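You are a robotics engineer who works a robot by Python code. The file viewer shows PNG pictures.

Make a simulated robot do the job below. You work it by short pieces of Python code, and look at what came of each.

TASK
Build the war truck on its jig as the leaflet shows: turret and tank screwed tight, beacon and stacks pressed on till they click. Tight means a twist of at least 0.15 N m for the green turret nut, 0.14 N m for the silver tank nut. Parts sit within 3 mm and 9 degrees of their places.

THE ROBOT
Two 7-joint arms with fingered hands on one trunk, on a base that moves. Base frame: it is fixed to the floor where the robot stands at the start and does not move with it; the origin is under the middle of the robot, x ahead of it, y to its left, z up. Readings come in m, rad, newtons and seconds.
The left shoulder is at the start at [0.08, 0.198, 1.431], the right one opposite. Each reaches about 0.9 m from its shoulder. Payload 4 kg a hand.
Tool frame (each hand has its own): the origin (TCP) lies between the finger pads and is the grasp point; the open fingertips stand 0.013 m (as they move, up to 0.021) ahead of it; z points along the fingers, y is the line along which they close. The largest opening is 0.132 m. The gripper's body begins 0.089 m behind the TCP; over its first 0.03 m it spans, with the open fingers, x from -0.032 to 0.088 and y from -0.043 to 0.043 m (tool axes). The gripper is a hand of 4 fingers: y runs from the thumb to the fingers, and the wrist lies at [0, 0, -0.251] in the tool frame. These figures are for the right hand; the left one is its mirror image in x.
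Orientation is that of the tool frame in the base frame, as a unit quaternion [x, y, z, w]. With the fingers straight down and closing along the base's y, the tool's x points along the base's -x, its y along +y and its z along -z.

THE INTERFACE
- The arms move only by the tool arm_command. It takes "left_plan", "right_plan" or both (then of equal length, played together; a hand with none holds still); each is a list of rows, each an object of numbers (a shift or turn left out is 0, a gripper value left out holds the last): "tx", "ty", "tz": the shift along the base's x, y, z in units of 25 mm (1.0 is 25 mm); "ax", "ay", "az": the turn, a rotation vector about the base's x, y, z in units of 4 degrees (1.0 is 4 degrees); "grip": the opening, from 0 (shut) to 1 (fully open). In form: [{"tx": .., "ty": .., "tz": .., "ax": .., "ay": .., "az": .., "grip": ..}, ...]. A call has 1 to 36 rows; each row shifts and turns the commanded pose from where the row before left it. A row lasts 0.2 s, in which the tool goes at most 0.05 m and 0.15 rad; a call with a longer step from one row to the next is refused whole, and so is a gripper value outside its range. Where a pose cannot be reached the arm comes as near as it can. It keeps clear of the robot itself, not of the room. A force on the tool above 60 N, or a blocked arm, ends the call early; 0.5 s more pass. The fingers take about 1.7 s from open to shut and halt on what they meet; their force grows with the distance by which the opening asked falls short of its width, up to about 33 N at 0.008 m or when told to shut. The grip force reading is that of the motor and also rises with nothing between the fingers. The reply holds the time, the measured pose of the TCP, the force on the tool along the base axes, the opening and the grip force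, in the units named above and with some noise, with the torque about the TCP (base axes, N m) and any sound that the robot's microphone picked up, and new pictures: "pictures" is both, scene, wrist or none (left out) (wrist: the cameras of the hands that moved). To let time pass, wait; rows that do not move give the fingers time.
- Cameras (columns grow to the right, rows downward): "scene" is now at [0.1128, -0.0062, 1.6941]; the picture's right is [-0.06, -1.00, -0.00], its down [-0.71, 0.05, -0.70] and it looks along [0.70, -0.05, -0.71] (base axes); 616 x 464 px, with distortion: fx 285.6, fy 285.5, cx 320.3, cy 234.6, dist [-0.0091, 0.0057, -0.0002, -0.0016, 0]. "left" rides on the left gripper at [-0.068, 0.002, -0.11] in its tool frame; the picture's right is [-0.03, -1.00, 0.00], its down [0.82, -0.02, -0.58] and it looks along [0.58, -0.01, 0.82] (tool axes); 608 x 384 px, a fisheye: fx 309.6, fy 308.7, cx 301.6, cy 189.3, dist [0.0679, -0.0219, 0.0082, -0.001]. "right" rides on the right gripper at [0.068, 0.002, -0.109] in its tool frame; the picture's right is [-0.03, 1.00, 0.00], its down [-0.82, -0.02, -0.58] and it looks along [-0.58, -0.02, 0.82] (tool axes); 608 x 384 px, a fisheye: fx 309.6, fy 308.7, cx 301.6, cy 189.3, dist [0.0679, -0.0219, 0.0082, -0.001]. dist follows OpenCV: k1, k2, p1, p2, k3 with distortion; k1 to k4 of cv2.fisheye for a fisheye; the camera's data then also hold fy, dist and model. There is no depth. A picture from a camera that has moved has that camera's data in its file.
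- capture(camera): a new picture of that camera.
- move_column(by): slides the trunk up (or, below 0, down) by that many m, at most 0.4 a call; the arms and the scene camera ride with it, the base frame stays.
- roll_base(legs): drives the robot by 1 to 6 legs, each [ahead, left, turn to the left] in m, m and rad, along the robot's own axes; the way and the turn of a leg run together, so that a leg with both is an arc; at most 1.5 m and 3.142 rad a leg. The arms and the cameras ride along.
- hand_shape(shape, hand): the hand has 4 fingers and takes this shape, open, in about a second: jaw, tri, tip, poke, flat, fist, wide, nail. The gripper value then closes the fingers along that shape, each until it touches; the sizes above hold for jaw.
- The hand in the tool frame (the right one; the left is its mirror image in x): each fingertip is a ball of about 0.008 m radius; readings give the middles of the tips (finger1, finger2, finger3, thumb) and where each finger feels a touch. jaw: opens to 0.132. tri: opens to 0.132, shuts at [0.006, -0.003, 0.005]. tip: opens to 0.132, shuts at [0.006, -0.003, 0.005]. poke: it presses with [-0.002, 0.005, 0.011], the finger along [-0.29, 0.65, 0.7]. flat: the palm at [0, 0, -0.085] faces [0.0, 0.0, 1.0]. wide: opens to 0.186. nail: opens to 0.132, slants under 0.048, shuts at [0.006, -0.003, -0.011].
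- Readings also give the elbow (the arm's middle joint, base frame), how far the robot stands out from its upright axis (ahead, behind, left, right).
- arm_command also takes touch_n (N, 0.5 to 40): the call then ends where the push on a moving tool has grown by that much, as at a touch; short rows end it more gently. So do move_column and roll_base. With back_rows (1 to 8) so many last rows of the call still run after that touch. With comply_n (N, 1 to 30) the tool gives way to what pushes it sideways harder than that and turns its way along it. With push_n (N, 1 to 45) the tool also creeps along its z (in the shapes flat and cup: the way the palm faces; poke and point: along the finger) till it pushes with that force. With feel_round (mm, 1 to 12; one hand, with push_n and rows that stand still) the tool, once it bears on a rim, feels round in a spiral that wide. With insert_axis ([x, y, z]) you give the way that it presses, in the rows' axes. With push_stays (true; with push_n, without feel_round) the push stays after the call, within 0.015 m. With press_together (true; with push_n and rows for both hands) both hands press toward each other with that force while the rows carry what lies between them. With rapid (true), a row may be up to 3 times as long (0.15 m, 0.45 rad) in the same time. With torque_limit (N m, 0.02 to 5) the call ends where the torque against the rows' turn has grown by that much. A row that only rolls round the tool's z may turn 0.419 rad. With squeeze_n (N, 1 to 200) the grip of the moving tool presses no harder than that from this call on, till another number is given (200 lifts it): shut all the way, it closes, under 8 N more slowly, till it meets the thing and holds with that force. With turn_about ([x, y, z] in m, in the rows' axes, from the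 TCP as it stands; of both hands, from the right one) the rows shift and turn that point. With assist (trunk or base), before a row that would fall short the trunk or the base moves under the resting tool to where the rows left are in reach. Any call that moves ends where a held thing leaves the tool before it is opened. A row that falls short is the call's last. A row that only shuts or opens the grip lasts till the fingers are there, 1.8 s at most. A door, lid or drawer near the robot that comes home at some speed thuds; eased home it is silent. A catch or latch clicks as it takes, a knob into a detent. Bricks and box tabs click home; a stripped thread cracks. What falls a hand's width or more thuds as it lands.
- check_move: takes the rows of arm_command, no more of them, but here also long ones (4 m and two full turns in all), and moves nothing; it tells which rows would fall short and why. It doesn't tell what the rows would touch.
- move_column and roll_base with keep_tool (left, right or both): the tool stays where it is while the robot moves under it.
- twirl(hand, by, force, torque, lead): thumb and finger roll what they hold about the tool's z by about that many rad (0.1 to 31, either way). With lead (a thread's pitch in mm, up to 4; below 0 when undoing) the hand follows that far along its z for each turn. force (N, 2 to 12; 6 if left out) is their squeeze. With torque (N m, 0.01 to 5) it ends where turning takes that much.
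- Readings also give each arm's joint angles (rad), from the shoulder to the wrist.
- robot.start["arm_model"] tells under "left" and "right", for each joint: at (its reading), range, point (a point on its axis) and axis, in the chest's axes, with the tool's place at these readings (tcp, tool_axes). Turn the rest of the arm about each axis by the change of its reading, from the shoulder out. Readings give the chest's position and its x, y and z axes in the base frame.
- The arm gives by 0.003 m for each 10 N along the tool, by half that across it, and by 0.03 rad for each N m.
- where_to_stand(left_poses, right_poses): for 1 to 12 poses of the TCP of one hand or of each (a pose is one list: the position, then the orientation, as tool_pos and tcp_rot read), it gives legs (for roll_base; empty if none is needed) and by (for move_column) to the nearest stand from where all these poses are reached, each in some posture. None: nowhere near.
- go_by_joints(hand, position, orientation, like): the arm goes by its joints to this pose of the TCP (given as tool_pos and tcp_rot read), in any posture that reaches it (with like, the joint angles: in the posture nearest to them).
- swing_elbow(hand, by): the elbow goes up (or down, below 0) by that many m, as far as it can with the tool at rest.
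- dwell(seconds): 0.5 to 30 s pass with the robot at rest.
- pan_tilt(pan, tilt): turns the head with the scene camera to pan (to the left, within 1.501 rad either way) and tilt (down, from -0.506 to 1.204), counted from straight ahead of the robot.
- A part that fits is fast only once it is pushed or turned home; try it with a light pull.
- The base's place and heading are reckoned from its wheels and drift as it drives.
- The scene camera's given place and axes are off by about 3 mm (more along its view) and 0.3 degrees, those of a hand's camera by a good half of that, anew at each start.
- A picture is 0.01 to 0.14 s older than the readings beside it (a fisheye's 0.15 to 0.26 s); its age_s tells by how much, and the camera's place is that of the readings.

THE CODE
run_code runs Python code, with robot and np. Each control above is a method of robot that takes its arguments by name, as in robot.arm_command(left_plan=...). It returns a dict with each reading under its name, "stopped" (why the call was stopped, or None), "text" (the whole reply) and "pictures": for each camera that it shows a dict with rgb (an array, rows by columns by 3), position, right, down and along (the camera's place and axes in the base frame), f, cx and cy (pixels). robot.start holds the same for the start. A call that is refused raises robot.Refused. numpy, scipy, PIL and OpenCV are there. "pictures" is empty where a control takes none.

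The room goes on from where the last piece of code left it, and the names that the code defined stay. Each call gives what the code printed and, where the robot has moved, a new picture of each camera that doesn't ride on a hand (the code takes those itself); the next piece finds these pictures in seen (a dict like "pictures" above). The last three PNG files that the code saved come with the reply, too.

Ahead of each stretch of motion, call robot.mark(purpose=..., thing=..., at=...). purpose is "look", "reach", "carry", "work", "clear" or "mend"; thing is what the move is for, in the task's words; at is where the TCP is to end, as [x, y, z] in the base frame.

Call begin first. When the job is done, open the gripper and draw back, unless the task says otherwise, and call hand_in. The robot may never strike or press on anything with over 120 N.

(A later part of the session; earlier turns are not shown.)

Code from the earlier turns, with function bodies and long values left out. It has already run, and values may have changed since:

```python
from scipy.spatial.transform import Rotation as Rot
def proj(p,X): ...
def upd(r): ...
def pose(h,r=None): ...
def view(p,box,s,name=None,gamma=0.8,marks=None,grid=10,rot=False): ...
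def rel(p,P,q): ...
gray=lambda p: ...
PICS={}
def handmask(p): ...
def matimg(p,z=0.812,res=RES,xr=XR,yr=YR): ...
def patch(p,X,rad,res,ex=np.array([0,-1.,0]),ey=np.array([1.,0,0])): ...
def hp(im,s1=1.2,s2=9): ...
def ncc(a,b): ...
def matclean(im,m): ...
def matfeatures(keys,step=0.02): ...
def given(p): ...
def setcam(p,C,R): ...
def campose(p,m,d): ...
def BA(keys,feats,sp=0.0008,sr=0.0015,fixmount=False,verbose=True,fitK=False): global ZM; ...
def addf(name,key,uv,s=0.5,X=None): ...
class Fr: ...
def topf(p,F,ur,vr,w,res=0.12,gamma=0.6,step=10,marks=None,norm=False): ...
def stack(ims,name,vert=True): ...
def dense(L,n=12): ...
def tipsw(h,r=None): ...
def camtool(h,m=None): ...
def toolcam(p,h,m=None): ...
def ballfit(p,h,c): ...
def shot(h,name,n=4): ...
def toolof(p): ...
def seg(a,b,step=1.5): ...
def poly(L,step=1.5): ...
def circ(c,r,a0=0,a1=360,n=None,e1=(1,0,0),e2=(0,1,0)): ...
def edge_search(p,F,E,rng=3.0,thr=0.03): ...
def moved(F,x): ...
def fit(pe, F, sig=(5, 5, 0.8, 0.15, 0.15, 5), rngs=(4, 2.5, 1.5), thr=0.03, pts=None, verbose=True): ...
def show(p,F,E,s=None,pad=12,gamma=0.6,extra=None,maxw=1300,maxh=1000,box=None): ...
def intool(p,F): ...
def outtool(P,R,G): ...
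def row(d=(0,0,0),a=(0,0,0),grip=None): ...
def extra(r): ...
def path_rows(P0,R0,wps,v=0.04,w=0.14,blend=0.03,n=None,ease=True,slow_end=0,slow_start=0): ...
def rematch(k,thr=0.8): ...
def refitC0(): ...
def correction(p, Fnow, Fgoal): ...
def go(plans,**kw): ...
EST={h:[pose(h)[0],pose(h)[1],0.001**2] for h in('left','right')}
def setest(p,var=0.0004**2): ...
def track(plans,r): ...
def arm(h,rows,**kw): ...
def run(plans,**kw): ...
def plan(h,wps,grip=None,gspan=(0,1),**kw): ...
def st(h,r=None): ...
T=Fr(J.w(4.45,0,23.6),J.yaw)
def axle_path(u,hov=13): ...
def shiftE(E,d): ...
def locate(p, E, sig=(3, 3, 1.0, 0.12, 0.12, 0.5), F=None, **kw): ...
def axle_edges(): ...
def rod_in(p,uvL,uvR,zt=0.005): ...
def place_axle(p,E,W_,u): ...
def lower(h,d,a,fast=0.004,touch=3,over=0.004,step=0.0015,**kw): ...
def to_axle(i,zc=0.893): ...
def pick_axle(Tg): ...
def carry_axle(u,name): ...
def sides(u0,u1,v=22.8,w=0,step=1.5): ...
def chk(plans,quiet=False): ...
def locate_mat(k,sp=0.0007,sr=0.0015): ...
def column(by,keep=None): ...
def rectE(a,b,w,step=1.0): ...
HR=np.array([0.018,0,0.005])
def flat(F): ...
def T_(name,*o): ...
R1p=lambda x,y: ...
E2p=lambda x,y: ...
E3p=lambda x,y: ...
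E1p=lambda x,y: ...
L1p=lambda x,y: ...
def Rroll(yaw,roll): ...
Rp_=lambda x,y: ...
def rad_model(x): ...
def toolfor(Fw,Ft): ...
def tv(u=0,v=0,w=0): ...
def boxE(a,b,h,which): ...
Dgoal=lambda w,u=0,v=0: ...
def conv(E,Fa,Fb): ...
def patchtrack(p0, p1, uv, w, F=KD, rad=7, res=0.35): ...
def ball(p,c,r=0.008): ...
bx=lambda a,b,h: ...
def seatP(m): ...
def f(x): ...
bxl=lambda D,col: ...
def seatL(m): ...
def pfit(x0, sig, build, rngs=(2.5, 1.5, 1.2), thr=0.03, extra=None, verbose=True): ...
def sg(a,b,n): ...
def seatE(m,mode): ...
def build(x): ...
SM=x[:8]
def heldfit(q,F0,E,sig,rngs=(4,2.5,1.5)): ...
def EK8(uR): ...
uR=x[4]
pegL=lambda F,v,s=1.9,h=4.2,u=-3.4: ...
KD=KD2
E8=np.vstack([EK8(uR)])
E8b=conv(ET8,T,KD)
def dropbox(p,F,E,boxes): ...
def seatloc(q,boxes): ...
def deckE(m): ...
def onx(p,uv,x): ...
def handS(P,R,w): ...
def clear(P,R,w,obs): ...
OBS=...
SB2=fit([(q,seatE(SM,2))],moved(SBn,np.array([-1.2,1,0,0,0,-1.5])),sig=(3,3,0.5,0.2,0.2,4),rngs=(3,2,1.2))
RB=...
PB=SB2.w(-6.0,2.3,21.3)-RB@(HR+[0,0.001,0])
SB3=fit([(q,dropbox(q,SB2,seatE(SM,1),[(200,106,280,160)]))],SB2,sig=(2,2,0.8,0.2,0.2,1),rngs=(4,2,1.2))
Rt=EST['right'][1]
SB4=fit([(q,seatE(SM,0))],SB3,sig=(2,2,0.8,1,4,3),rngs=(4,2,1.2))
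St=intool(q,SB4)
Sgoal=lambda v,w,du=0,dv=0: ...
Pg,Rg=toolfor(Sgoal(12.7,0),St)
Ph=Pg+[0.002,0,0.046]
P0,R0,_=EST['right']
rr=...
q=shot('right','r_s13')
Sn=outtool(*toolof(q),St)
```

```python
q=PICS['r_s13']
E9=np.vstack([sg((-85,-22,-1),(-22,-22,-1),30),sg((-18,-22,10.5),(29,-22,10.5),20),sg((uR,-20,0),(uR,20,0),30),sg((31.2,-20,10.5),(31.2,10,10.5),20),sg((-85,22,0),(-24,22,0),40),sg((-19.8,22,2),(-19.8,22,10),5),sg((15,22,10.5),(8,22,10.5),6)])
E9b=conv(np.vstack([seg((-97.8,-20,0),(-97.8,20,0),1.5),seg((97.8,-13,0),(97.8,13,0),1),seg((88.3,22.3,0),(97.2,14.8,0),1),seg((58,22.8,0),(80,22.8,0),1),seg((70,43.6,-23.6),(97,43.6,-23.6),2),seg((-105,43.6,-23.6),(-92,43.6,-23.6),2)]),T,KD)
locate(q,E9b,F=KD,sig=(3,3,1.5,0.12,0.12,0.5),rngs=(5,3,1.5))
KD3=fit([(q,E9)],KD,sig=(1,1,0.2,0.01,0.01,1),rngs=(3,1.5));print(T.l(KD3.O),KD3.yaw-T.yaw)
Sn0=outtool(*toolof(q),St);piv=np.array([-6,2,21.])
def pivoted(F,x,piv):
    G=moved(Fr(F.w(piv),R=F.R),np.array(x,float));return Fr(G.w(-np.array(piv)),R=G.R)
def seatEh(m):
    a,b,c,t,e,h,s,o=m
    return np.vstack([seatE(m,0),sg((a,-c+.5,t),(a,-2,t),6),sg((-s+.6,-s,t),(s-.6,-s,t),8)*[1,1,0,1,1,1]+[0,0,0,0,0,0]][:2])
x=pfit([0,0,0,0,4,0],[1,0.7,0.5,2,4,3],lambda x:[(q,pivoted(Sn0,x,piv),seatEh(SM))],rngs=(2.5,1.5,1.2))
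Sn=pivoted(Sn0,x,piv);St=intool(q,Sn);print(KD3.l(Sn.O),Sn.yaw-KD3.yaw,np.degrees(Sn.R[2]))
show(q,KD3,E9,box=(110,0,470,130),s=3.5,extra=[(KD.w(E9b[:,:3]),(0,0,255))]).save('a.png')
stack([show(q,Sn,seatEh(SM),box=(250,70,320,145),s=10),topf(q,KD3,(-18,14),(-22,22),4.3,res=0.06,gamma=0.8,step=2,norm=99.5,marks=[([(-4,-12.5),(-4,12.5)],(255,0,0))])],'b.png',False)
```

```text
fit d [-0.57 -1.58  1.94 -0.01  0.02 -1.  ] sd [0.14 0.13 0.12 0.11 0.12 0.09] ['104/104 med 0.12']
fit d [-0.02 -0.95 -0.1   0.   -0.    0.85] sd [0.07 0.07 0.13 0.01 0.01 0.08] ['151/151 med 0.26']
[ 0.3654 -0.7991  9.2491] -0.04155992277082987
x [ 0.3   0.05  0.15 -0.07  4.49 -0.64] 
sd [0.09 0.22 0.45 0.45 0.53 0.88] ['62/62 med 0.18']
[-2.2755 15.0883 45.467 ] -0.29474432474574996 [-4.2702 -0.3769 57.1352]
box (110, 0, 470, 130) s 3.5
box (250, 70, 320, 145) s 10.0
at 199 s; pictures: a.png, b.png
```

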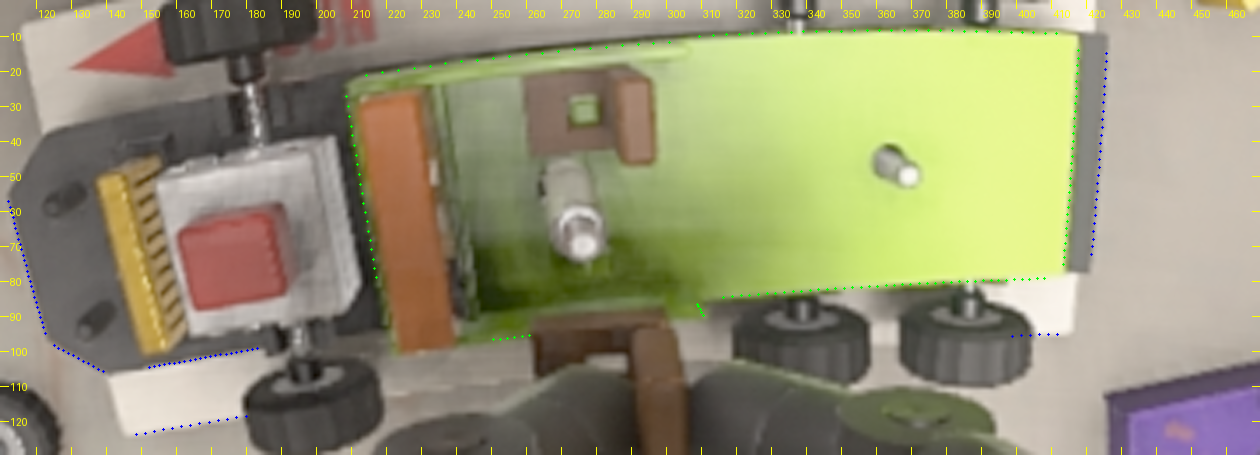

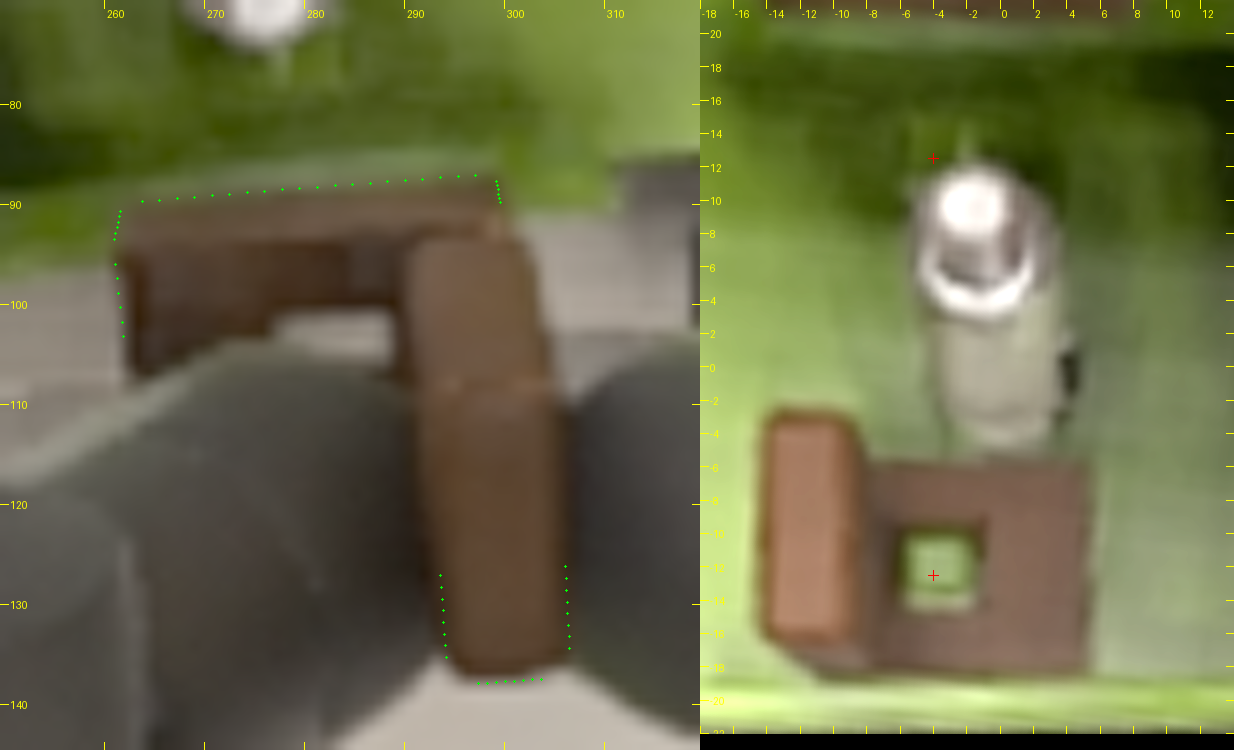

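```python
a=PICS['l_b1'];b=shot('left','l_b1c')
bx_=(165,210,275,360)
d=np.clip(128+(b['rgb']-a['rgb']*b['rgb'][230:240,260:275].mean()/a['rgb'][230:240,260:275].mean())*2,0,255);c=dict(b);c['rgb']=d
stack([view(a,bx_,4,None,0.7),view(b,bx_,4,None,0.7),view(c,bx_,4,None,1.0)],'a.png',False)
q=PICS['r_s13'];print(toolof(q)[0],np.degrees(Rot.from_matrix(toolof(q)[1]@pose('right')[1].T).as_rotvec()))
```

```text
[ 0.6516 -0.1185  0.9267] [-0.0134  0.0587  1.0313]
at 199 s; pictures: a.png
```

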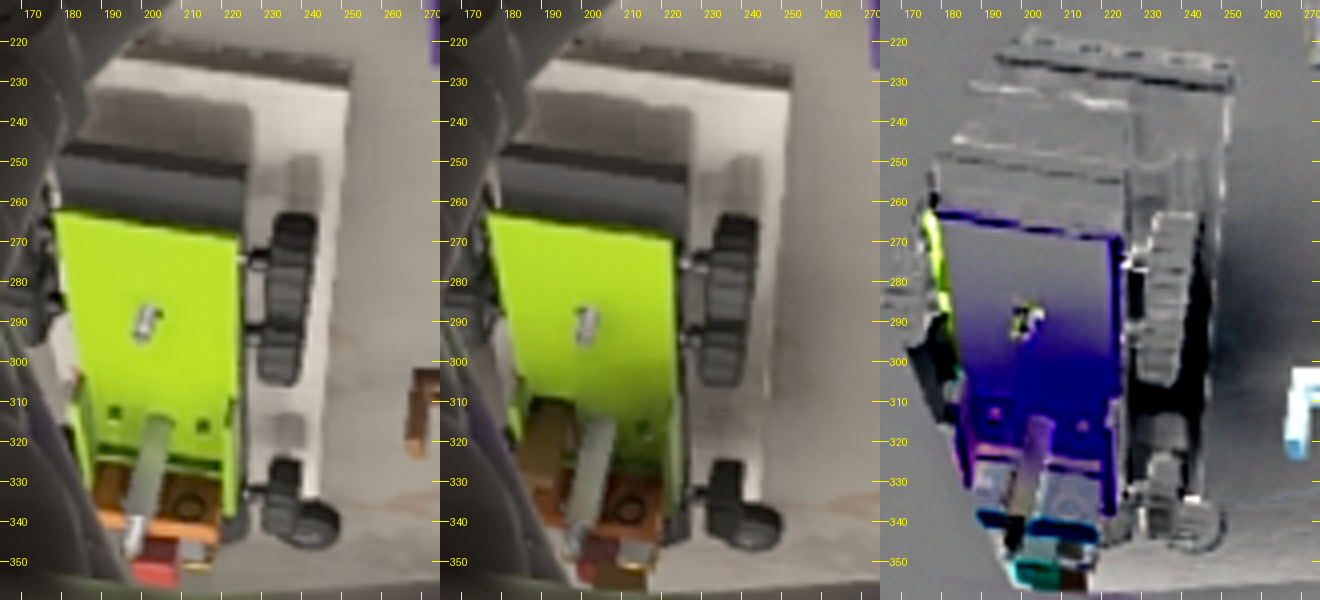

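```python
KD=KD3;print(q.get('age_s'))
P_,R_=toolof(q);Rm=pose('right')[1];P_=P_+[-0.0004,0,0]
Pg,Rg=toolfor(Sgoal(12.8,6.5),St);print(clear(Pg-[0,0,0.0065],Rg,0.002,OBS),Rg[:,2])
d=Pg-P_;a=np.degrees(Rot.from_matrix(Rg@Rm.T).as_rotvec());print(d,a)
n=7;rows=[row((d[0]*0.6,d[1]*0.6,-0.002),a*0.6),row((d[0]*0.4,d[1]*0.4,-0.003),a*0.4)]+[row((0,0,(d[2]+0.007)/n))]*n+[row((0,0,-0.002)),row(),row()]
r=arm('right',rows,touch_n=2.5);st('right')
q=shot('right','r_s14');Sn=outtool(*toolof(q),St)
show(q,Sn,seatEh(SM),box=(90,0,490,170),s=3.2,extra=[(KD.w(E9[:,:3]),(255,0,0)),(KD.w(E9b[:,:3]),(0,0,255))]).save('a.png')
```

```text
0.187
{'fwheel': 34.8, 'rwheel': 18.4, 'wall': 1.8, 'dash': 6.4, 'jig': 45.4, 'post': 1.5} [ 0.0002  0.0534 -0.9986]
[-0.0024  0.0037 -0.0391] [-4.2764 -0.4309  1.3091]
t 201.2 right [ 0.6486 -0.1124  0.8876] est [ 0.6487 -0.1132  0.8881] yaw 0.3 F [0.0, 0.5, -0.2] M [-0.03, 0.05, 0.0] w 0.0011 gf 5.1 ['stops so far: 1'] [('right_touch', [[0.0178, 0.0026, 0.0041], None, None, [0.0185, -0.0027, 0.005]])]
box (90, 0, 490, 170) s 3.0
at 201 s; pictures: scene, a.png
```

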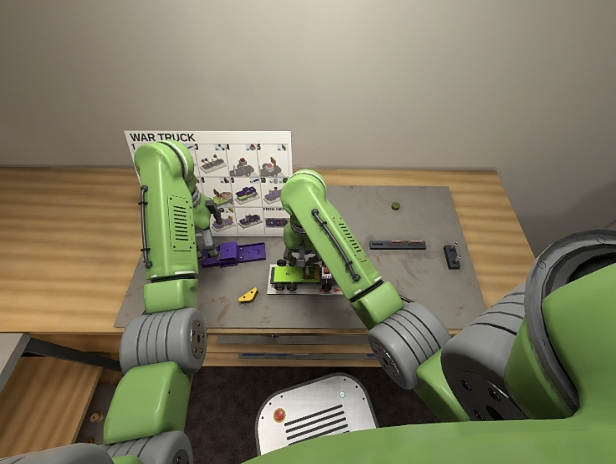

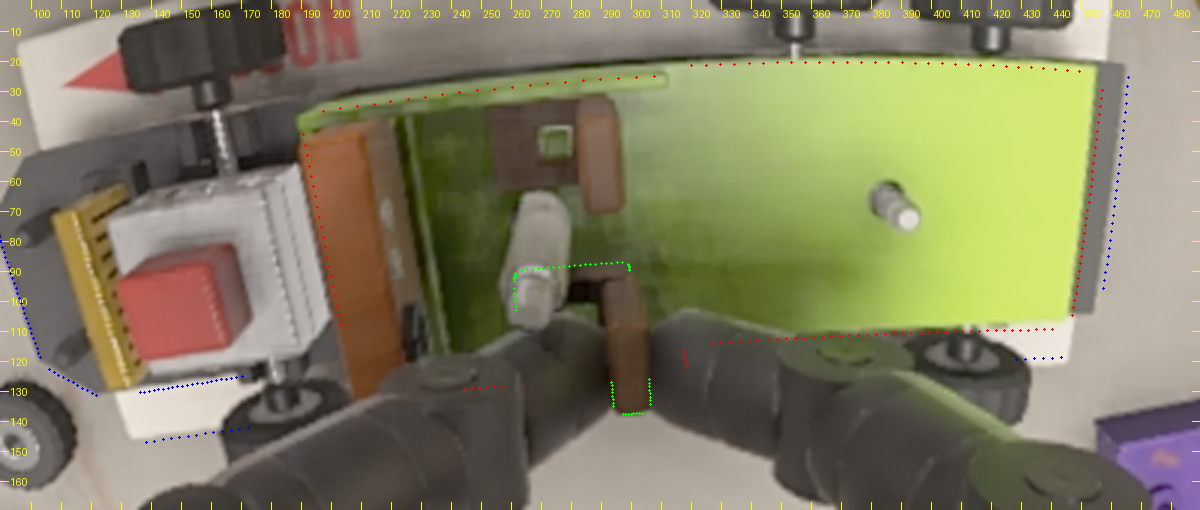

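```python
q=PICS['r_s14']
occ9=[(225,108,400,150),(165,138,200,150)]
def loc9(q,occ9):
    E=dropbox(q,KD,np.vstack([E9,E9b]),occ9);locate(q,E,F=KD,sig=(3,3,2,0.12,0.12,0.5),rngs=(5,2.5,1.2));return E
E=loc9(q,occ9)
Sn0=outtool(*toolof(q),St);Eh=dropbox(q,Sn0,seatEh(SM),[(250,80,278,115)])
x=pfit([0,0,0,0,0,0],[0.5,0.3,0.3,1,2,1],lambda x:[(q,pivoted(Sn0,x,piv),Eh)],rngs=(2,1.2))
Sn=pivoted(Sn0,x,piv);print(KD.l(Sn.O),Sn.yaw-KD.yaw,np.degrees(Sn.R[2]))
SAp=Fr(KD.w(-4.15,-12.2,0),KD.yaw);SAp=fit([(q,seatE(SM,2)[32:])],SAp,sig=(1,1,0.1,0.1,0.1,3),rngs=(2.5,1.2));print('seat A',KD.l(SAp.O),SAp.yaw-KD.yaw)
show(q,Sn,Eh,box=(220,15,340,145),s=8,extra=[(KD.w(E[:,:3]),(255,0,0)),(SAp.w(seatE(SM,2)[32:,:3]),(0,255,255))]).save('a.png')
```

```text
fit d [ 1.21 -0.81 -0.5   0.04  0.23  0.05] sd [0.09 0.05 0.08 0.1  0.08 0.05] ['213/216 med 0.29']
x [-0.24  0.   -0.02 -0.11  1.01  0.15] 
sd [0.07 0.15 0.27 0.4  0.52 0.89] ['41/41 med 0.22']
[-6.3761 12.7727  6.2391] -0.18411572723069014 [-0.7081 -0.1316 57.2913]
fit d [-0.12 -0.08 -0.    0.   -0.    0.56] sd [0.07 0.07 0.1  0.1  0.1  0.76] ['75/75 med 0.52']
seat A [ -4.2668 -12.2782  -0.0043] 0.5572091323332415
box (220, 15, 340, 145) s 8.0
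at 201 s; pictures: a.png
```

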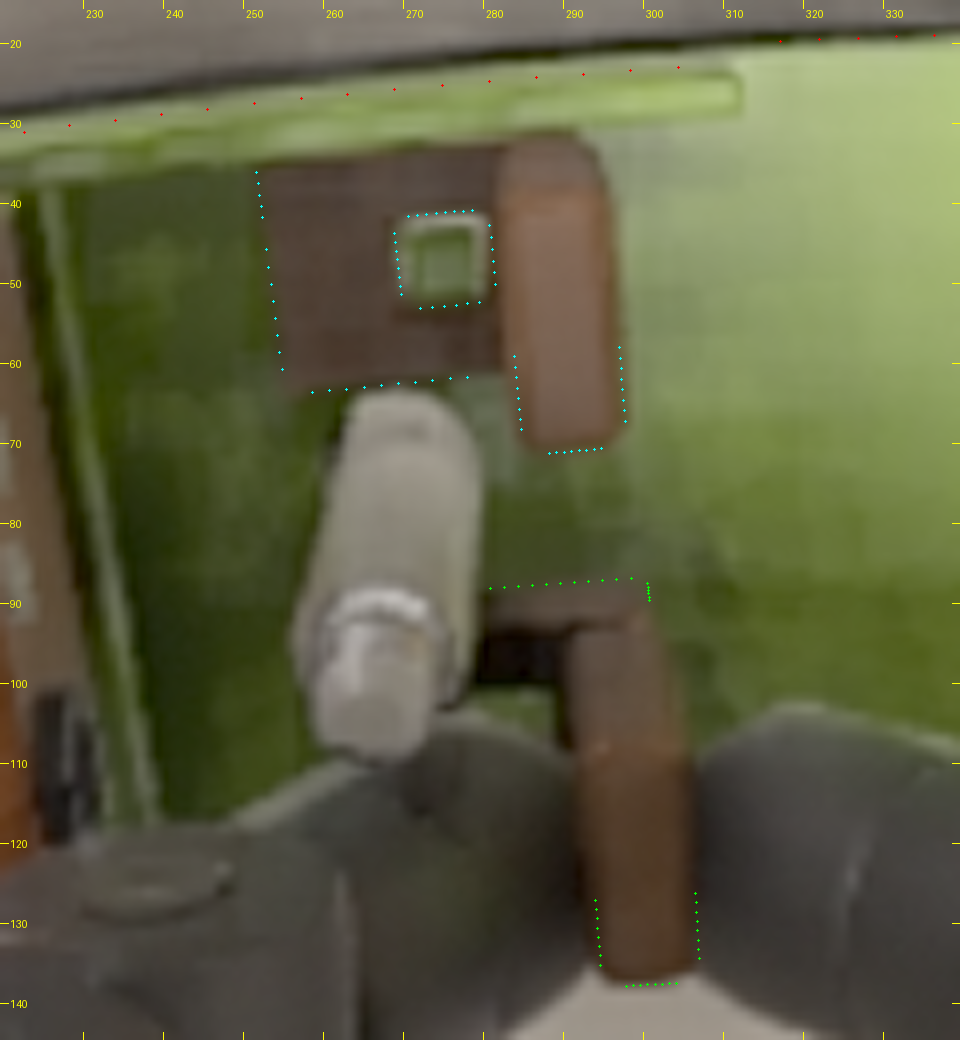

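```python
St=intool(q,Sn);d=KD.R@(np.array([-5.15,12.65,4.8])-KD.l(Sn.O))/1000;print(d)
r=arm('right',[row(d*0.6),row(d*0.4)])
robot.mark(purpose='work',thing='seat',at=[float(x) for x in toolof(q)[0]+d+KD.R@np.array([1.2,0,-4.8])/1000])
d=KD.R@np.array([0.18,0,0])/1000
r=arm('right',[row()]*2+[row(d)]*7+[row()]*3,push_n=1.5);st('right')
q=shot('right','r_s15');E=loc9(q,occ9);Sn=outtool(*toolof(q),St);print(KD.l(Sn.O),Sn.yaw-KD.yaw,np.degrees(Sn.R[2]))
show(q,Sn,Eh,box=(220,15,340,145),s=8,extra=[(KD.w(E[:,:3]),(255,0,0))]).save('a.png')
```

```text
[-0.0001 -0.0012 -0.0014]
t 204.5 right [ 0.6491 -0.1162  0.8868] est [ 0.6488 -0.1157  0.8863] yaw 0.3 F [-0.3, 0.3, 1.7] M [-0.03, 0.05, 0.04] w 0.0011 gf 4.7 ['stops so far: 1'] [('right_touch', [[0.0182, 0.0026, 0.0041], None, None, [0.0189, -0.0014, 0.0047]])]
fit d [ 0.19 -0.36  0.7   0.03  0.04 -0.01] sd [0.07 0.05 0.07 0.1  0.06 0.05] ['214/217 med 0.25']
[-2.9141 12.5101  4.32  ] -0.16235696088749307 [-0.8563 -0.1079 57.2893]
box (220, 15, 340, 145) s 8.0
at 205 s; pictures: scene, a.png
```

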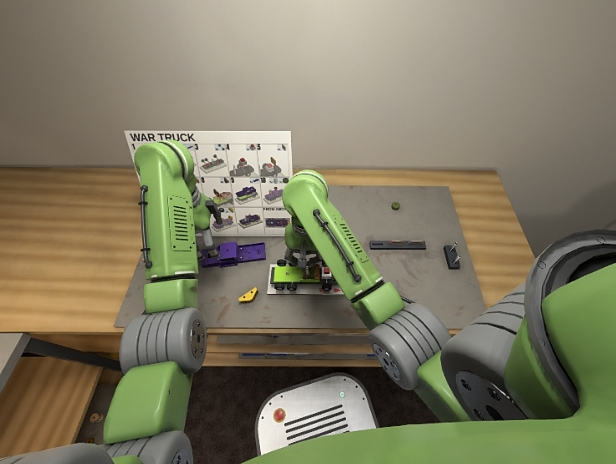

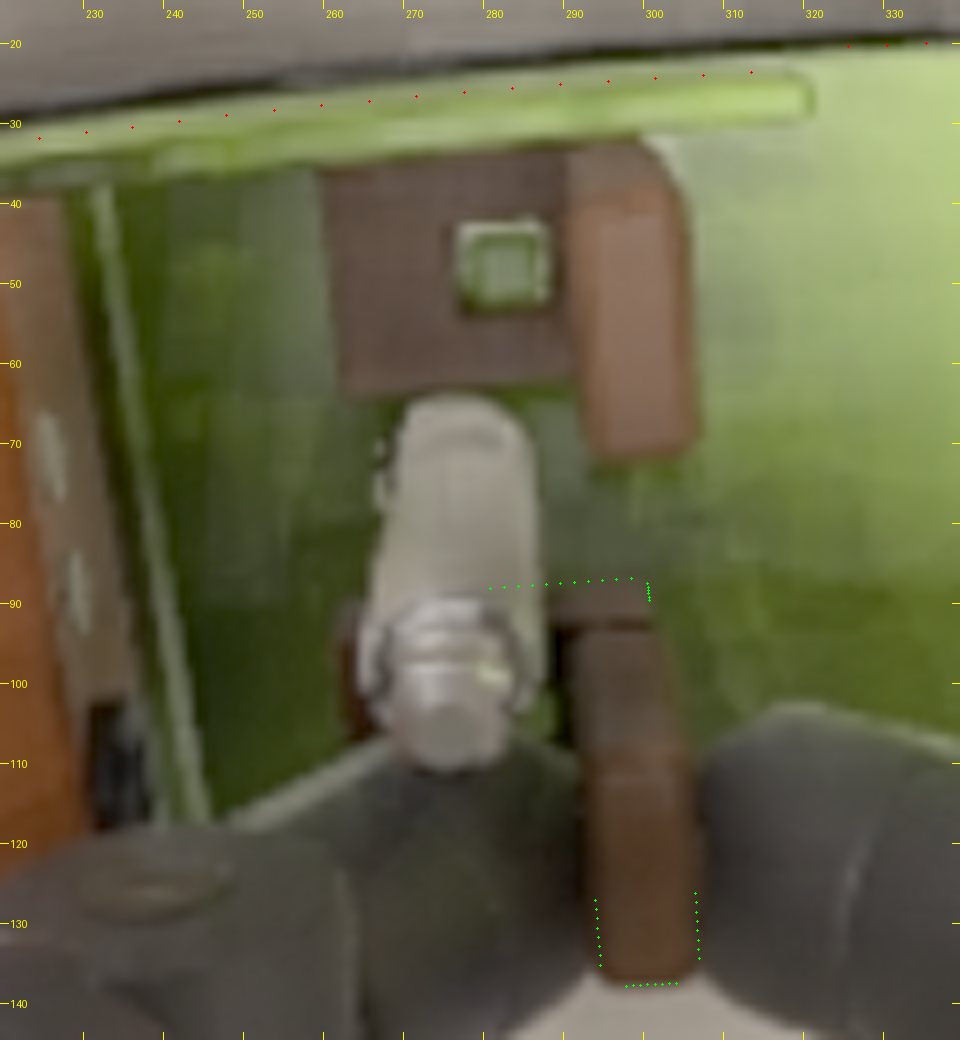

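```python
print(proj(q,Sn.w([(2.2,-2.2,6.16),(-2.2,-2.2,6.16)])))
d=KD.R@np.array([-0.19,0,0])/1000
r=arm('right',[row(d+KD.R@np.array([0,0.2,0])/1000)]+[row(d)]*10+[row()]*3,push_n=1.5);st('right')
q=shot('right','r_s16');E=loc9(q,occ9);Sn=outtool(*toolof(q),St);print(KD.l(Sn.O),Sn.yaw-KD.yaw,np.degrees(Sn.R[2]))
show(q,Sn,Eh,box=(220,15,340,145),s=8,extra=[(KD.w(E[:,:3]),(255,0,0))]).save('a.png')
```

```text
[[279.4483 101.9096]
 [289.5968 101.1695]]
t 207.5 right [ 0.6481 -0.1124  0.8857] est [ 0.6488 -0.1133  0.8862] yaw 0.3 F [0.2, 0.0, 1.2] M [-0.03, 0.0, 0.02] w 0.0001 gf 5.0 ['stops so far: 1'] [('right_touch', [[0.0177, 0.0036, 0.005], None, None, [0.0197, -0.0015, 0.0059]])]
fit d [-0.92 -1.13  0.53  0.03  0.2   0.03] sd [0.09 0.05 0.07 0.1  0.08 0.05] ['213/216 med 0.32']
[-5.0745 12.7682  4.8492] -0.14838076734854155 [-0.764  -0.139  57.2905]
box (220, 15, 340, 145) s 8.0
at 208 s; pictures: scene, a.png
```

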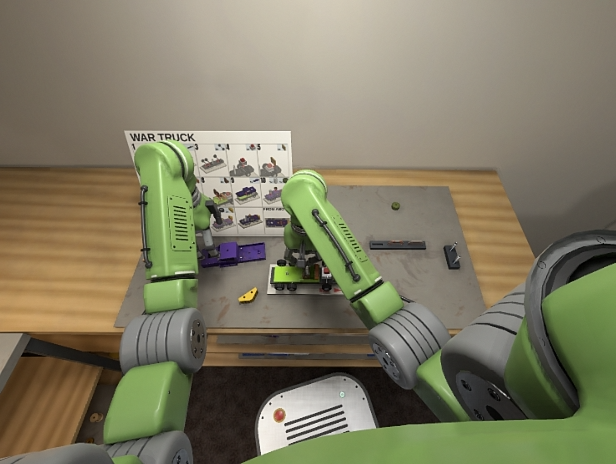

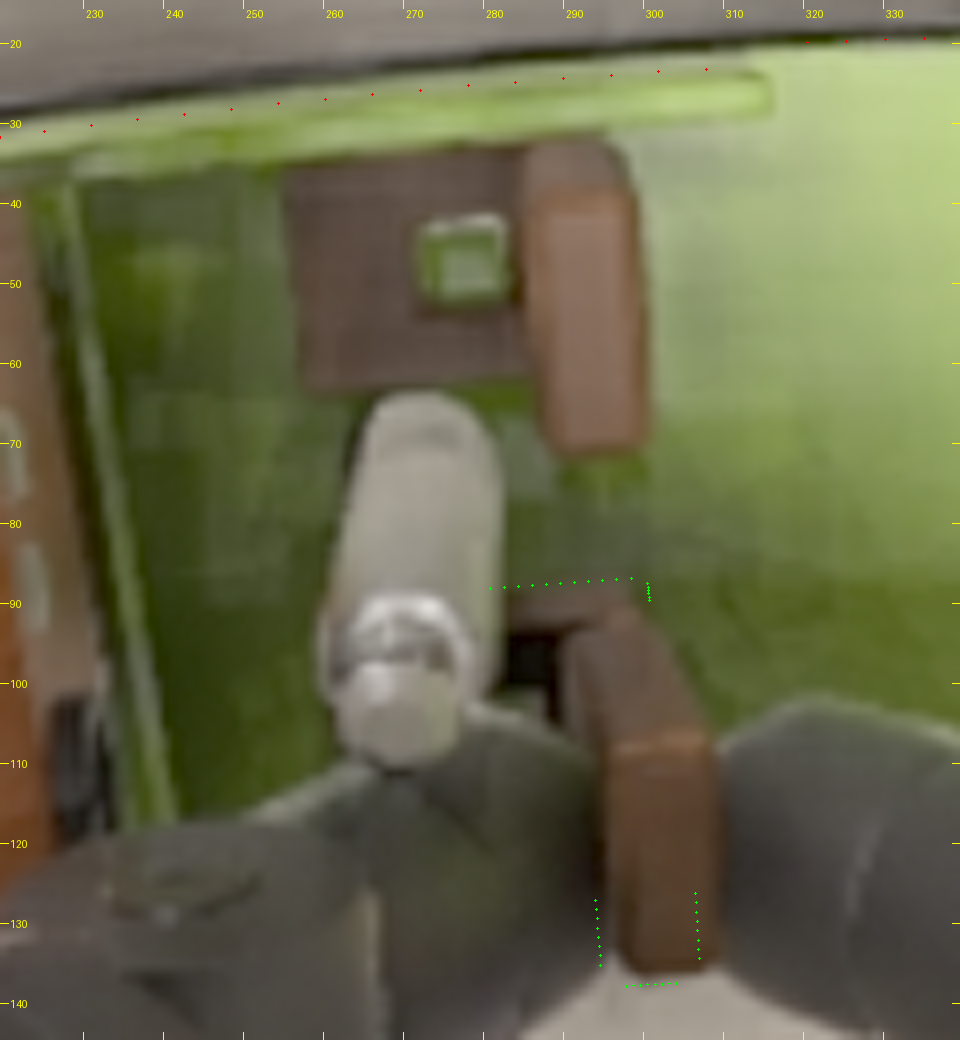

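```python
robot.mark(purpose='mend',thing='seat',at=[float(x) for x in toolof(q)[0]+[0,0,0.0015]])
r=arm('right',[row((0,0,0.0016)),row(),row()]);st('right')
q=shot('right','r_s17',6);E=loc9(q,occ9);Sn0=outtool(*toolof(q),St)
def seatEv(m):
    a,b,c,t,e,h,s,o=m;r_=-b-o
    return np.vstack([sg((-b+.5,-c,0),(-1,-c,0),10),sg((-b,-c,.8),(-b,-c,t-1.5),6),sg((r_,1.5,h),(r_,c-1,h),8),sg((r_+1,c,h),(r_+e-1,c,h),8),sg((r_+e,1.5,h),(r_+e,c-1,h),8),sg((-s+.8,-s,t),(-0.2,-s,t),5),sg((r_,-c+0.6,9),(r_,-c+0.6,18),8)])
x=pfit([0,0,0,0,-3,0],[1,0.5,0.4,2,4,1.5],lambda x:[(q,pivoted(Sn0,x,piv),seatEv(SM))],rngs=(2.5,1.5,1.2))
Sn=pivoted(Sn0,x,piv);print(KD.l(Sn.O),Sn.yaw-KD.yaw,np.degrees(Sn.R[2]))
stack([show(q,Sn,seatEv(SM),box=(255,78,320,145),s=10,gamma=0.5,extra=[(np.vstack(pegL(KD,12.9,u=-4.3)),(255,0,0))]),view(q,(255,78,320,145),10,None,0.4)],'a.png',False)
```

```text
t 208.2 right [ 0.6494 -0.1135  0.8879] est [ 0.6489 -0.1134  0.8878] yaw 0.3 F [0.0, -0.5, -0.4] M [-0.03, -0.05, -0.01] w 0.0001 gf 4.8 ['stops so far: 1'] [('right_touch', [[0.0174, 0.0035, 0.0045], None, None, [0.0184, -0.0023, 0.0057]])]
fit d [ 0.4  -0.33  0.51  0.04  0.23 -0.01] sd [0.09 0.05 0.08 0.1  0.08 0.05] ['213/216 med 0.33']
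x [-0.31 -0.36 -0.1   1.   -2.96 -1.08] 
sd [0.07 0.19 0.37 0.47 0.58 1.15] ['53/53 med 0.34']
[-4.7533 12.5332  6.169 ] -1.2861347893999238 [ 2.2513  0.883  57.2447]
box (255, 78, 320, 145) s 10.0
at 208 s; pictures: scene, a.png
```

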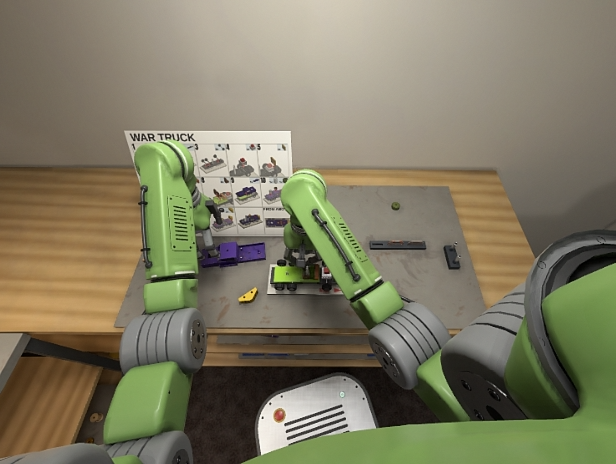

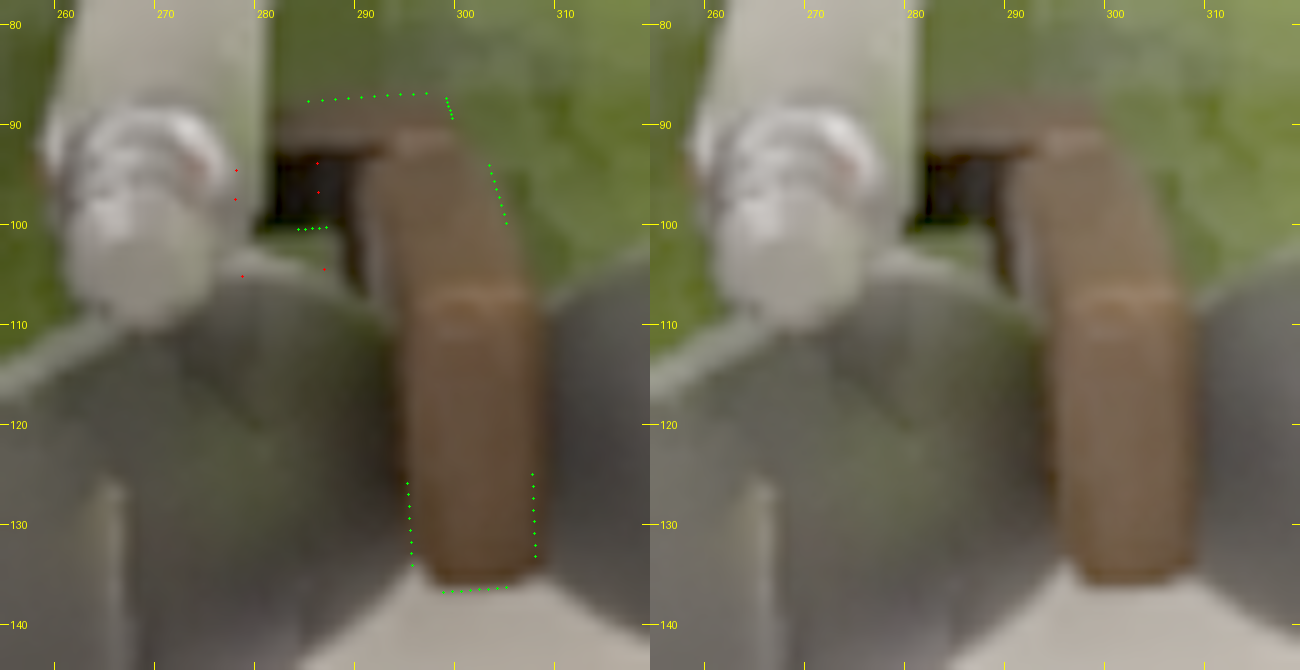

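```python
St=intool(q,Sn);G=Fr(KD.w(-4.5,13.1,4.9),KD.yaw)
d,a=correction(q,Sn,G);a*=0.8;Pt,Rt=toolof(q);dR=Rot.from_rotvec(np.radians(a)).as_matrix();d=G.O+dR@(Pt-Sn.O)-Pt;print(d,a)
robot.mark(purpose='work',thing='seat',at=[float(x) for x in Pt+d-[0,0,0.0049]])
r=arm('right',[row(d*0.6,a*0.6),row(d*0.4,a*0.4),row()])
r=arm('right',[row()]*8,push_n=1.3);st('right')
q=shot('right','r_s18');E=loc9(q,occ9);Sn=outtool(*toolof(q),St);print(KD.l(Sn.O),Sn.yaw-KD.yaw,np.degrees(Sn.R[2]))
show(q,Sn,seatEv(SM),box=(220,15,340,145),s=8,extra=[(KD.w(E[:,:3]),(255,0,0))]).save('a.png')
```

```text
[ 0.0008 -0.0007 -0.0014] [1.7821 0.7544 1.0149]
t 211.0 right [ 0.6493 -0.1142  0.8871] est [ 0.6496 -0.1141  0.8867] yaw 1.6 F [0.9, 0.4, 1.9] M [0.0, 0.05, -0.05] w 0.0001 gf 5.0 ['stops so far: 1'] [('right_touch', [[0.0184, 0.0046, 0.0046], None, None, [0.0184, -0.0013, 0.0065]])]
fit d [-0.4  -0.94  1.27  0.06  0.02 -0.  ] sd [0.06 0.05 0.07 0.1  0.06 0.05] ['212/216 med 0.22']
[-3.8994 13.2065  5.1336] 0.04468716923689442 [ 0.2895  0.2337 57.2946]
box (220, 15, 340, 145) s 8.0
at 211 s; pictures: scene, a.png
```

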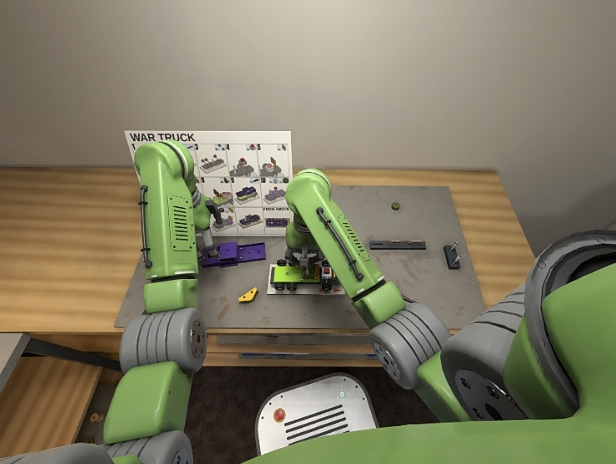

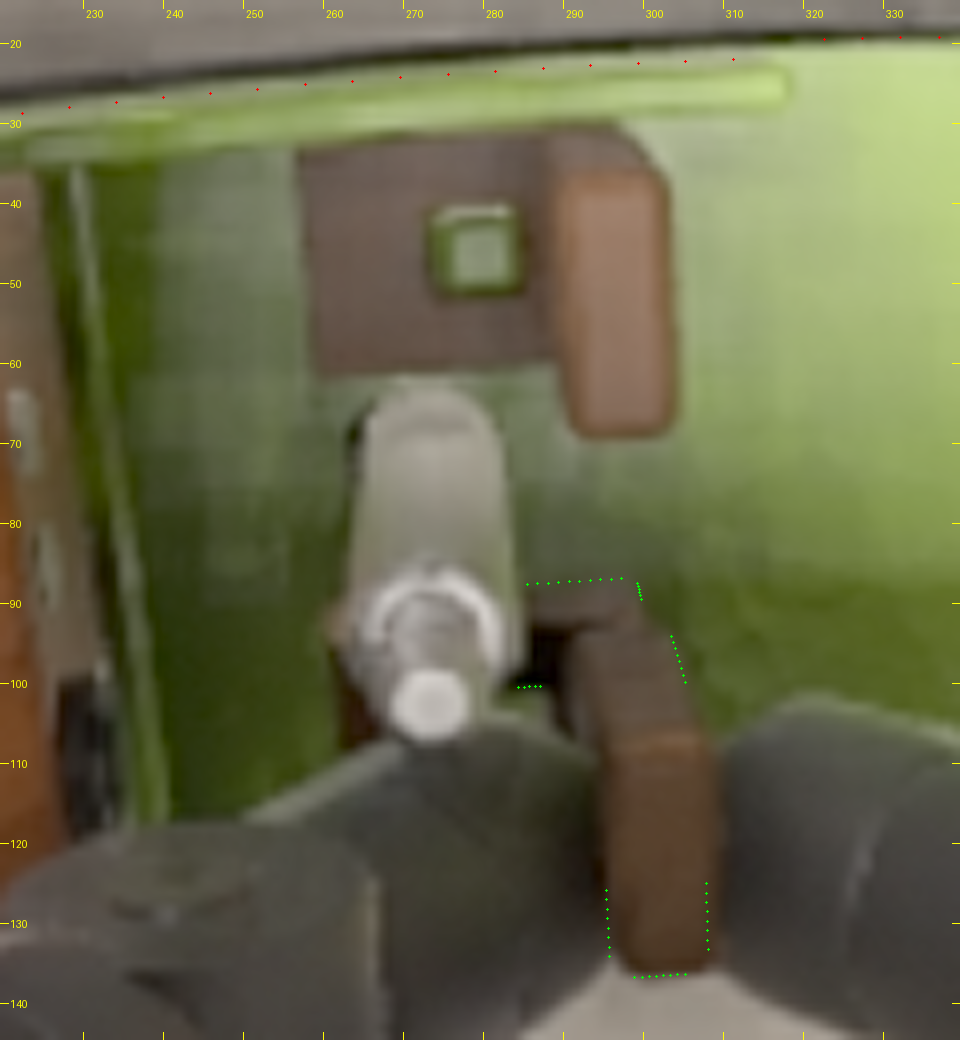

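```python
ims=[]
for k in ['r_s14','r_s15','r_s16','r_s17','r_s18']:
    qq=PICS[k];S0=outtool(*toolof(qq),St)
    x=pfit([0,0,0,0,0,0],[1,0.5,0.3,2,4,0.7],lambda x:[(qq,pivoted(S0,x,piv),seatEv(SM))],rngs=(3,1.5,1.2),verbose=False);Sb=pivoted(S0,x,piv)
    A0=Fr(KD.w(-4.27,-12.28,0),KD.yaw);Sa=fit([(qq,seatE(SM,2)[32:])],A0,sig=(1,1,0.1,0.1,0.1,3),rngs=(2.5,1.2),verbose=False)
    print(k,'B',KD.l(Sb.O).round(2),np.degrees(Sb.R[2,:2]).round(1),'A',KD.l(Sa.O).round(2),round(Sa.yaw-KD.yaw,1),'B-A',(KD.l(Sb.O)-KD.l(Sa.O)).round(2))
    ims.append(topf(qq,KD,(-8,0),(-16,-8),4.6,res=0.03,gamma=0.7,step=1,marks=[([(-4.3,-12.3)],(255,0,0))]))
stack(ims,'a.png',False)
```

```text
r_s14 B [-6.24 12.68  6.27] [-0.  -0.2] A [ -4.31 -12.26   0.  ] 0.8 B-A [-1.93 24.95  6.27]
r_s15 B [-2.81 12.62  4.32] [-0.8  0.2] A [ -3.96 -12.39  -0.01] 5.9 B-A [ 1.15 25.02  4.32]
r_s16 B [-3.76 12.84  5.32] [4.4 1.1] A [ -4.16 -12.65  -0.01] 2.3 B-A [ 0.4  25.49  5.33]
r_s17 B [-4.71 12.54  6.19] [2.4 1. ] A [ -4.12 -12.42  -0.  ] -0.7 B-A [-0.59 24.96  6.19]
r_s18 B [-3.78 13.45  5.25] [1.2 0.6] A [ -4.1  -12.18   0.  ] 0.5 B-A [ 0.32 25.62  5.24]
at 211 s; pictures: a.png
```

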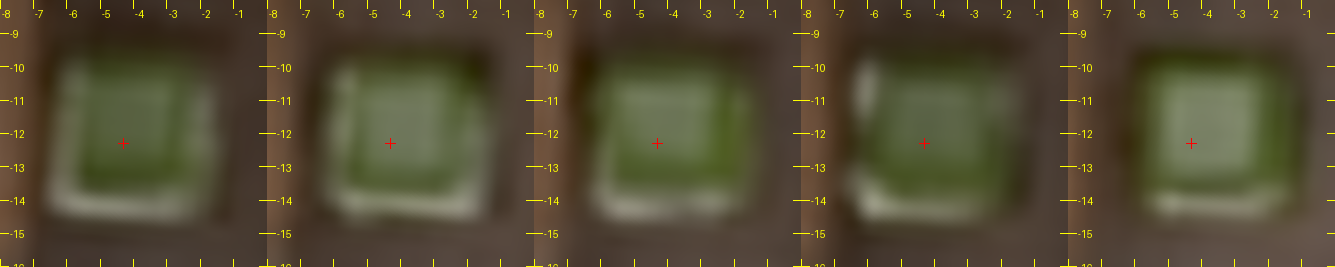

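```python
U=lambda u,v,w: KD.R@np.array([u,v,w])/1000
r=arm('right',[row(U(0,0,0.9)),row(U(-0.4,-0.12,0)),row(U(0,0,-0.4))])
r=arm('right',[row()]*3+[row(U(-0.12,0,0))]*5+[row()]*3,push_n=1.3);st('right')
q=shot('right','r_s19');E=loc9(q,occ9);Sn=outtool(*toolof(q),St);print(KD.l(Sn.O),Sn.yaw-KD.yaw,np.degrees(Sn.R[2]))
show(q,Sn,seatEv(SM),box=(220,15,340,145),s=8,extra=[(KD.w(E[:,:3]),(255,0,0))]).save('a.png')
```

```text
t 214.3 right [ 0.6498 -0.1132  0.8818] est [ 0.6498 -0.1132  0.8818] yaw 1.6 F [-0.2, -1.2, 3.0] M [-0.02, 0.05, 0.01] w 0.0001 gf 4.7 ['stops so far: 1'] [('right_touch', [[0.0168, 0.0032, 0.0046], None, None, [0.0188, -0.0028, 0.0058]])]
fit d [-0.7  -0.35  0.18  0.04 -0.14 -0.11] sd [0.06 0.05 0.07 0.1  0.06 0.05] ['215/219 med 0.24']
[-4.064  12.7043  0.2685] 0.11722262084140311 [ 0.1814  0.2743 57.2948]
box (220, 15, 340, 145) s 8.0
at 214 s; pictures: scene, a.png
```

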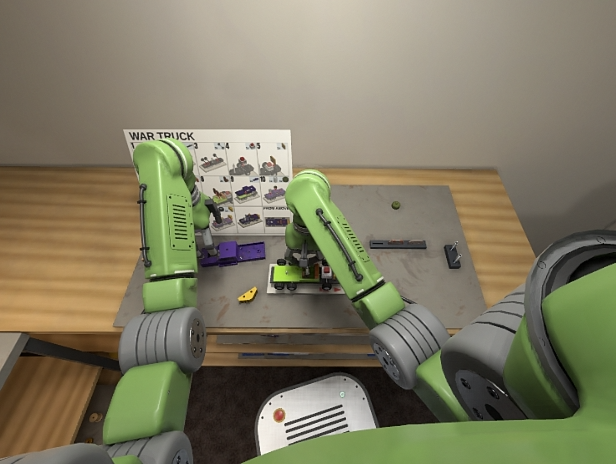

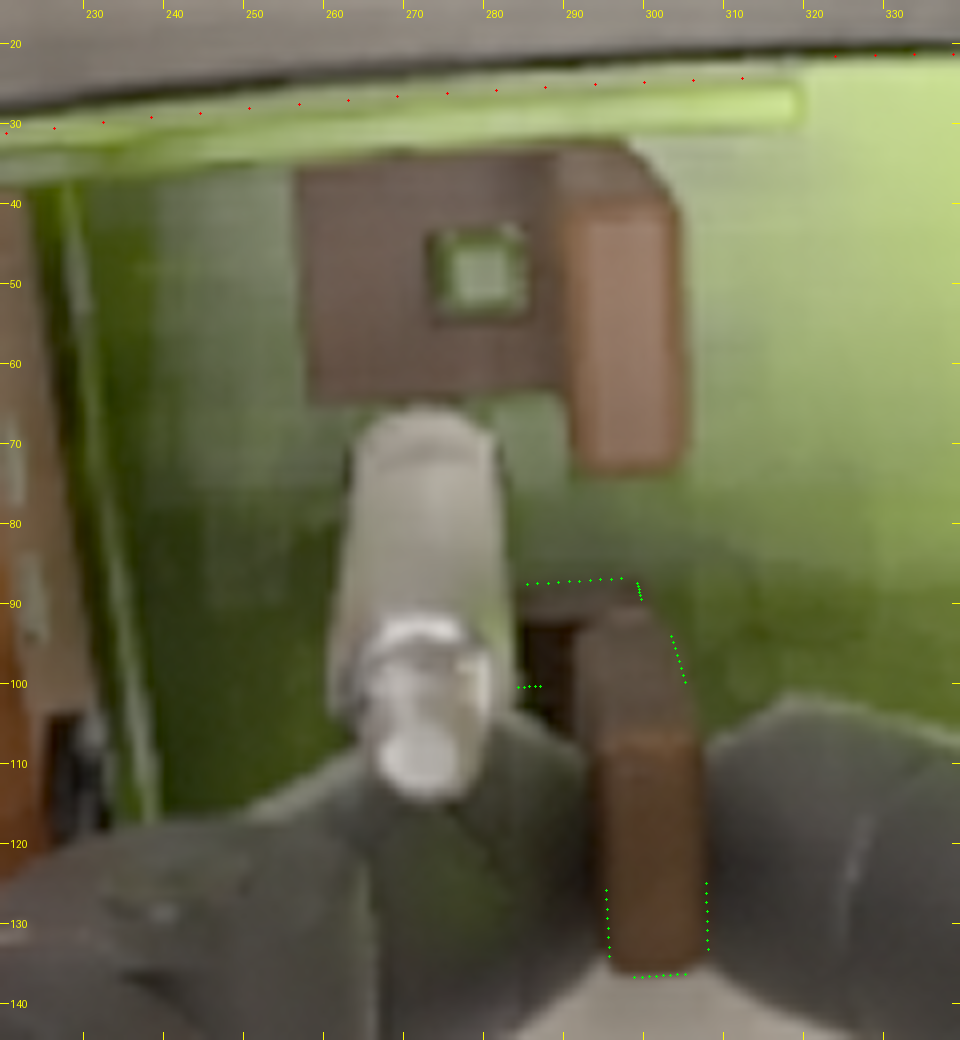

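```python
pb=shot('left','l_b1d',6)
view(pb,(245,10,365,235),6,'a.png',0.5)
stack([view(PICS['r_s4'],(465,130,608,230),7,None,0.55),view(PICS['l_d3'],(345,10,545,290),3.5,None,0.4)],'b.png',False)
view(PICS['r_s10'],(200,260,300,365),9,'c.png',0.55)
```

```text
at 214 s; pictures: a.png, b.png, c.png
```

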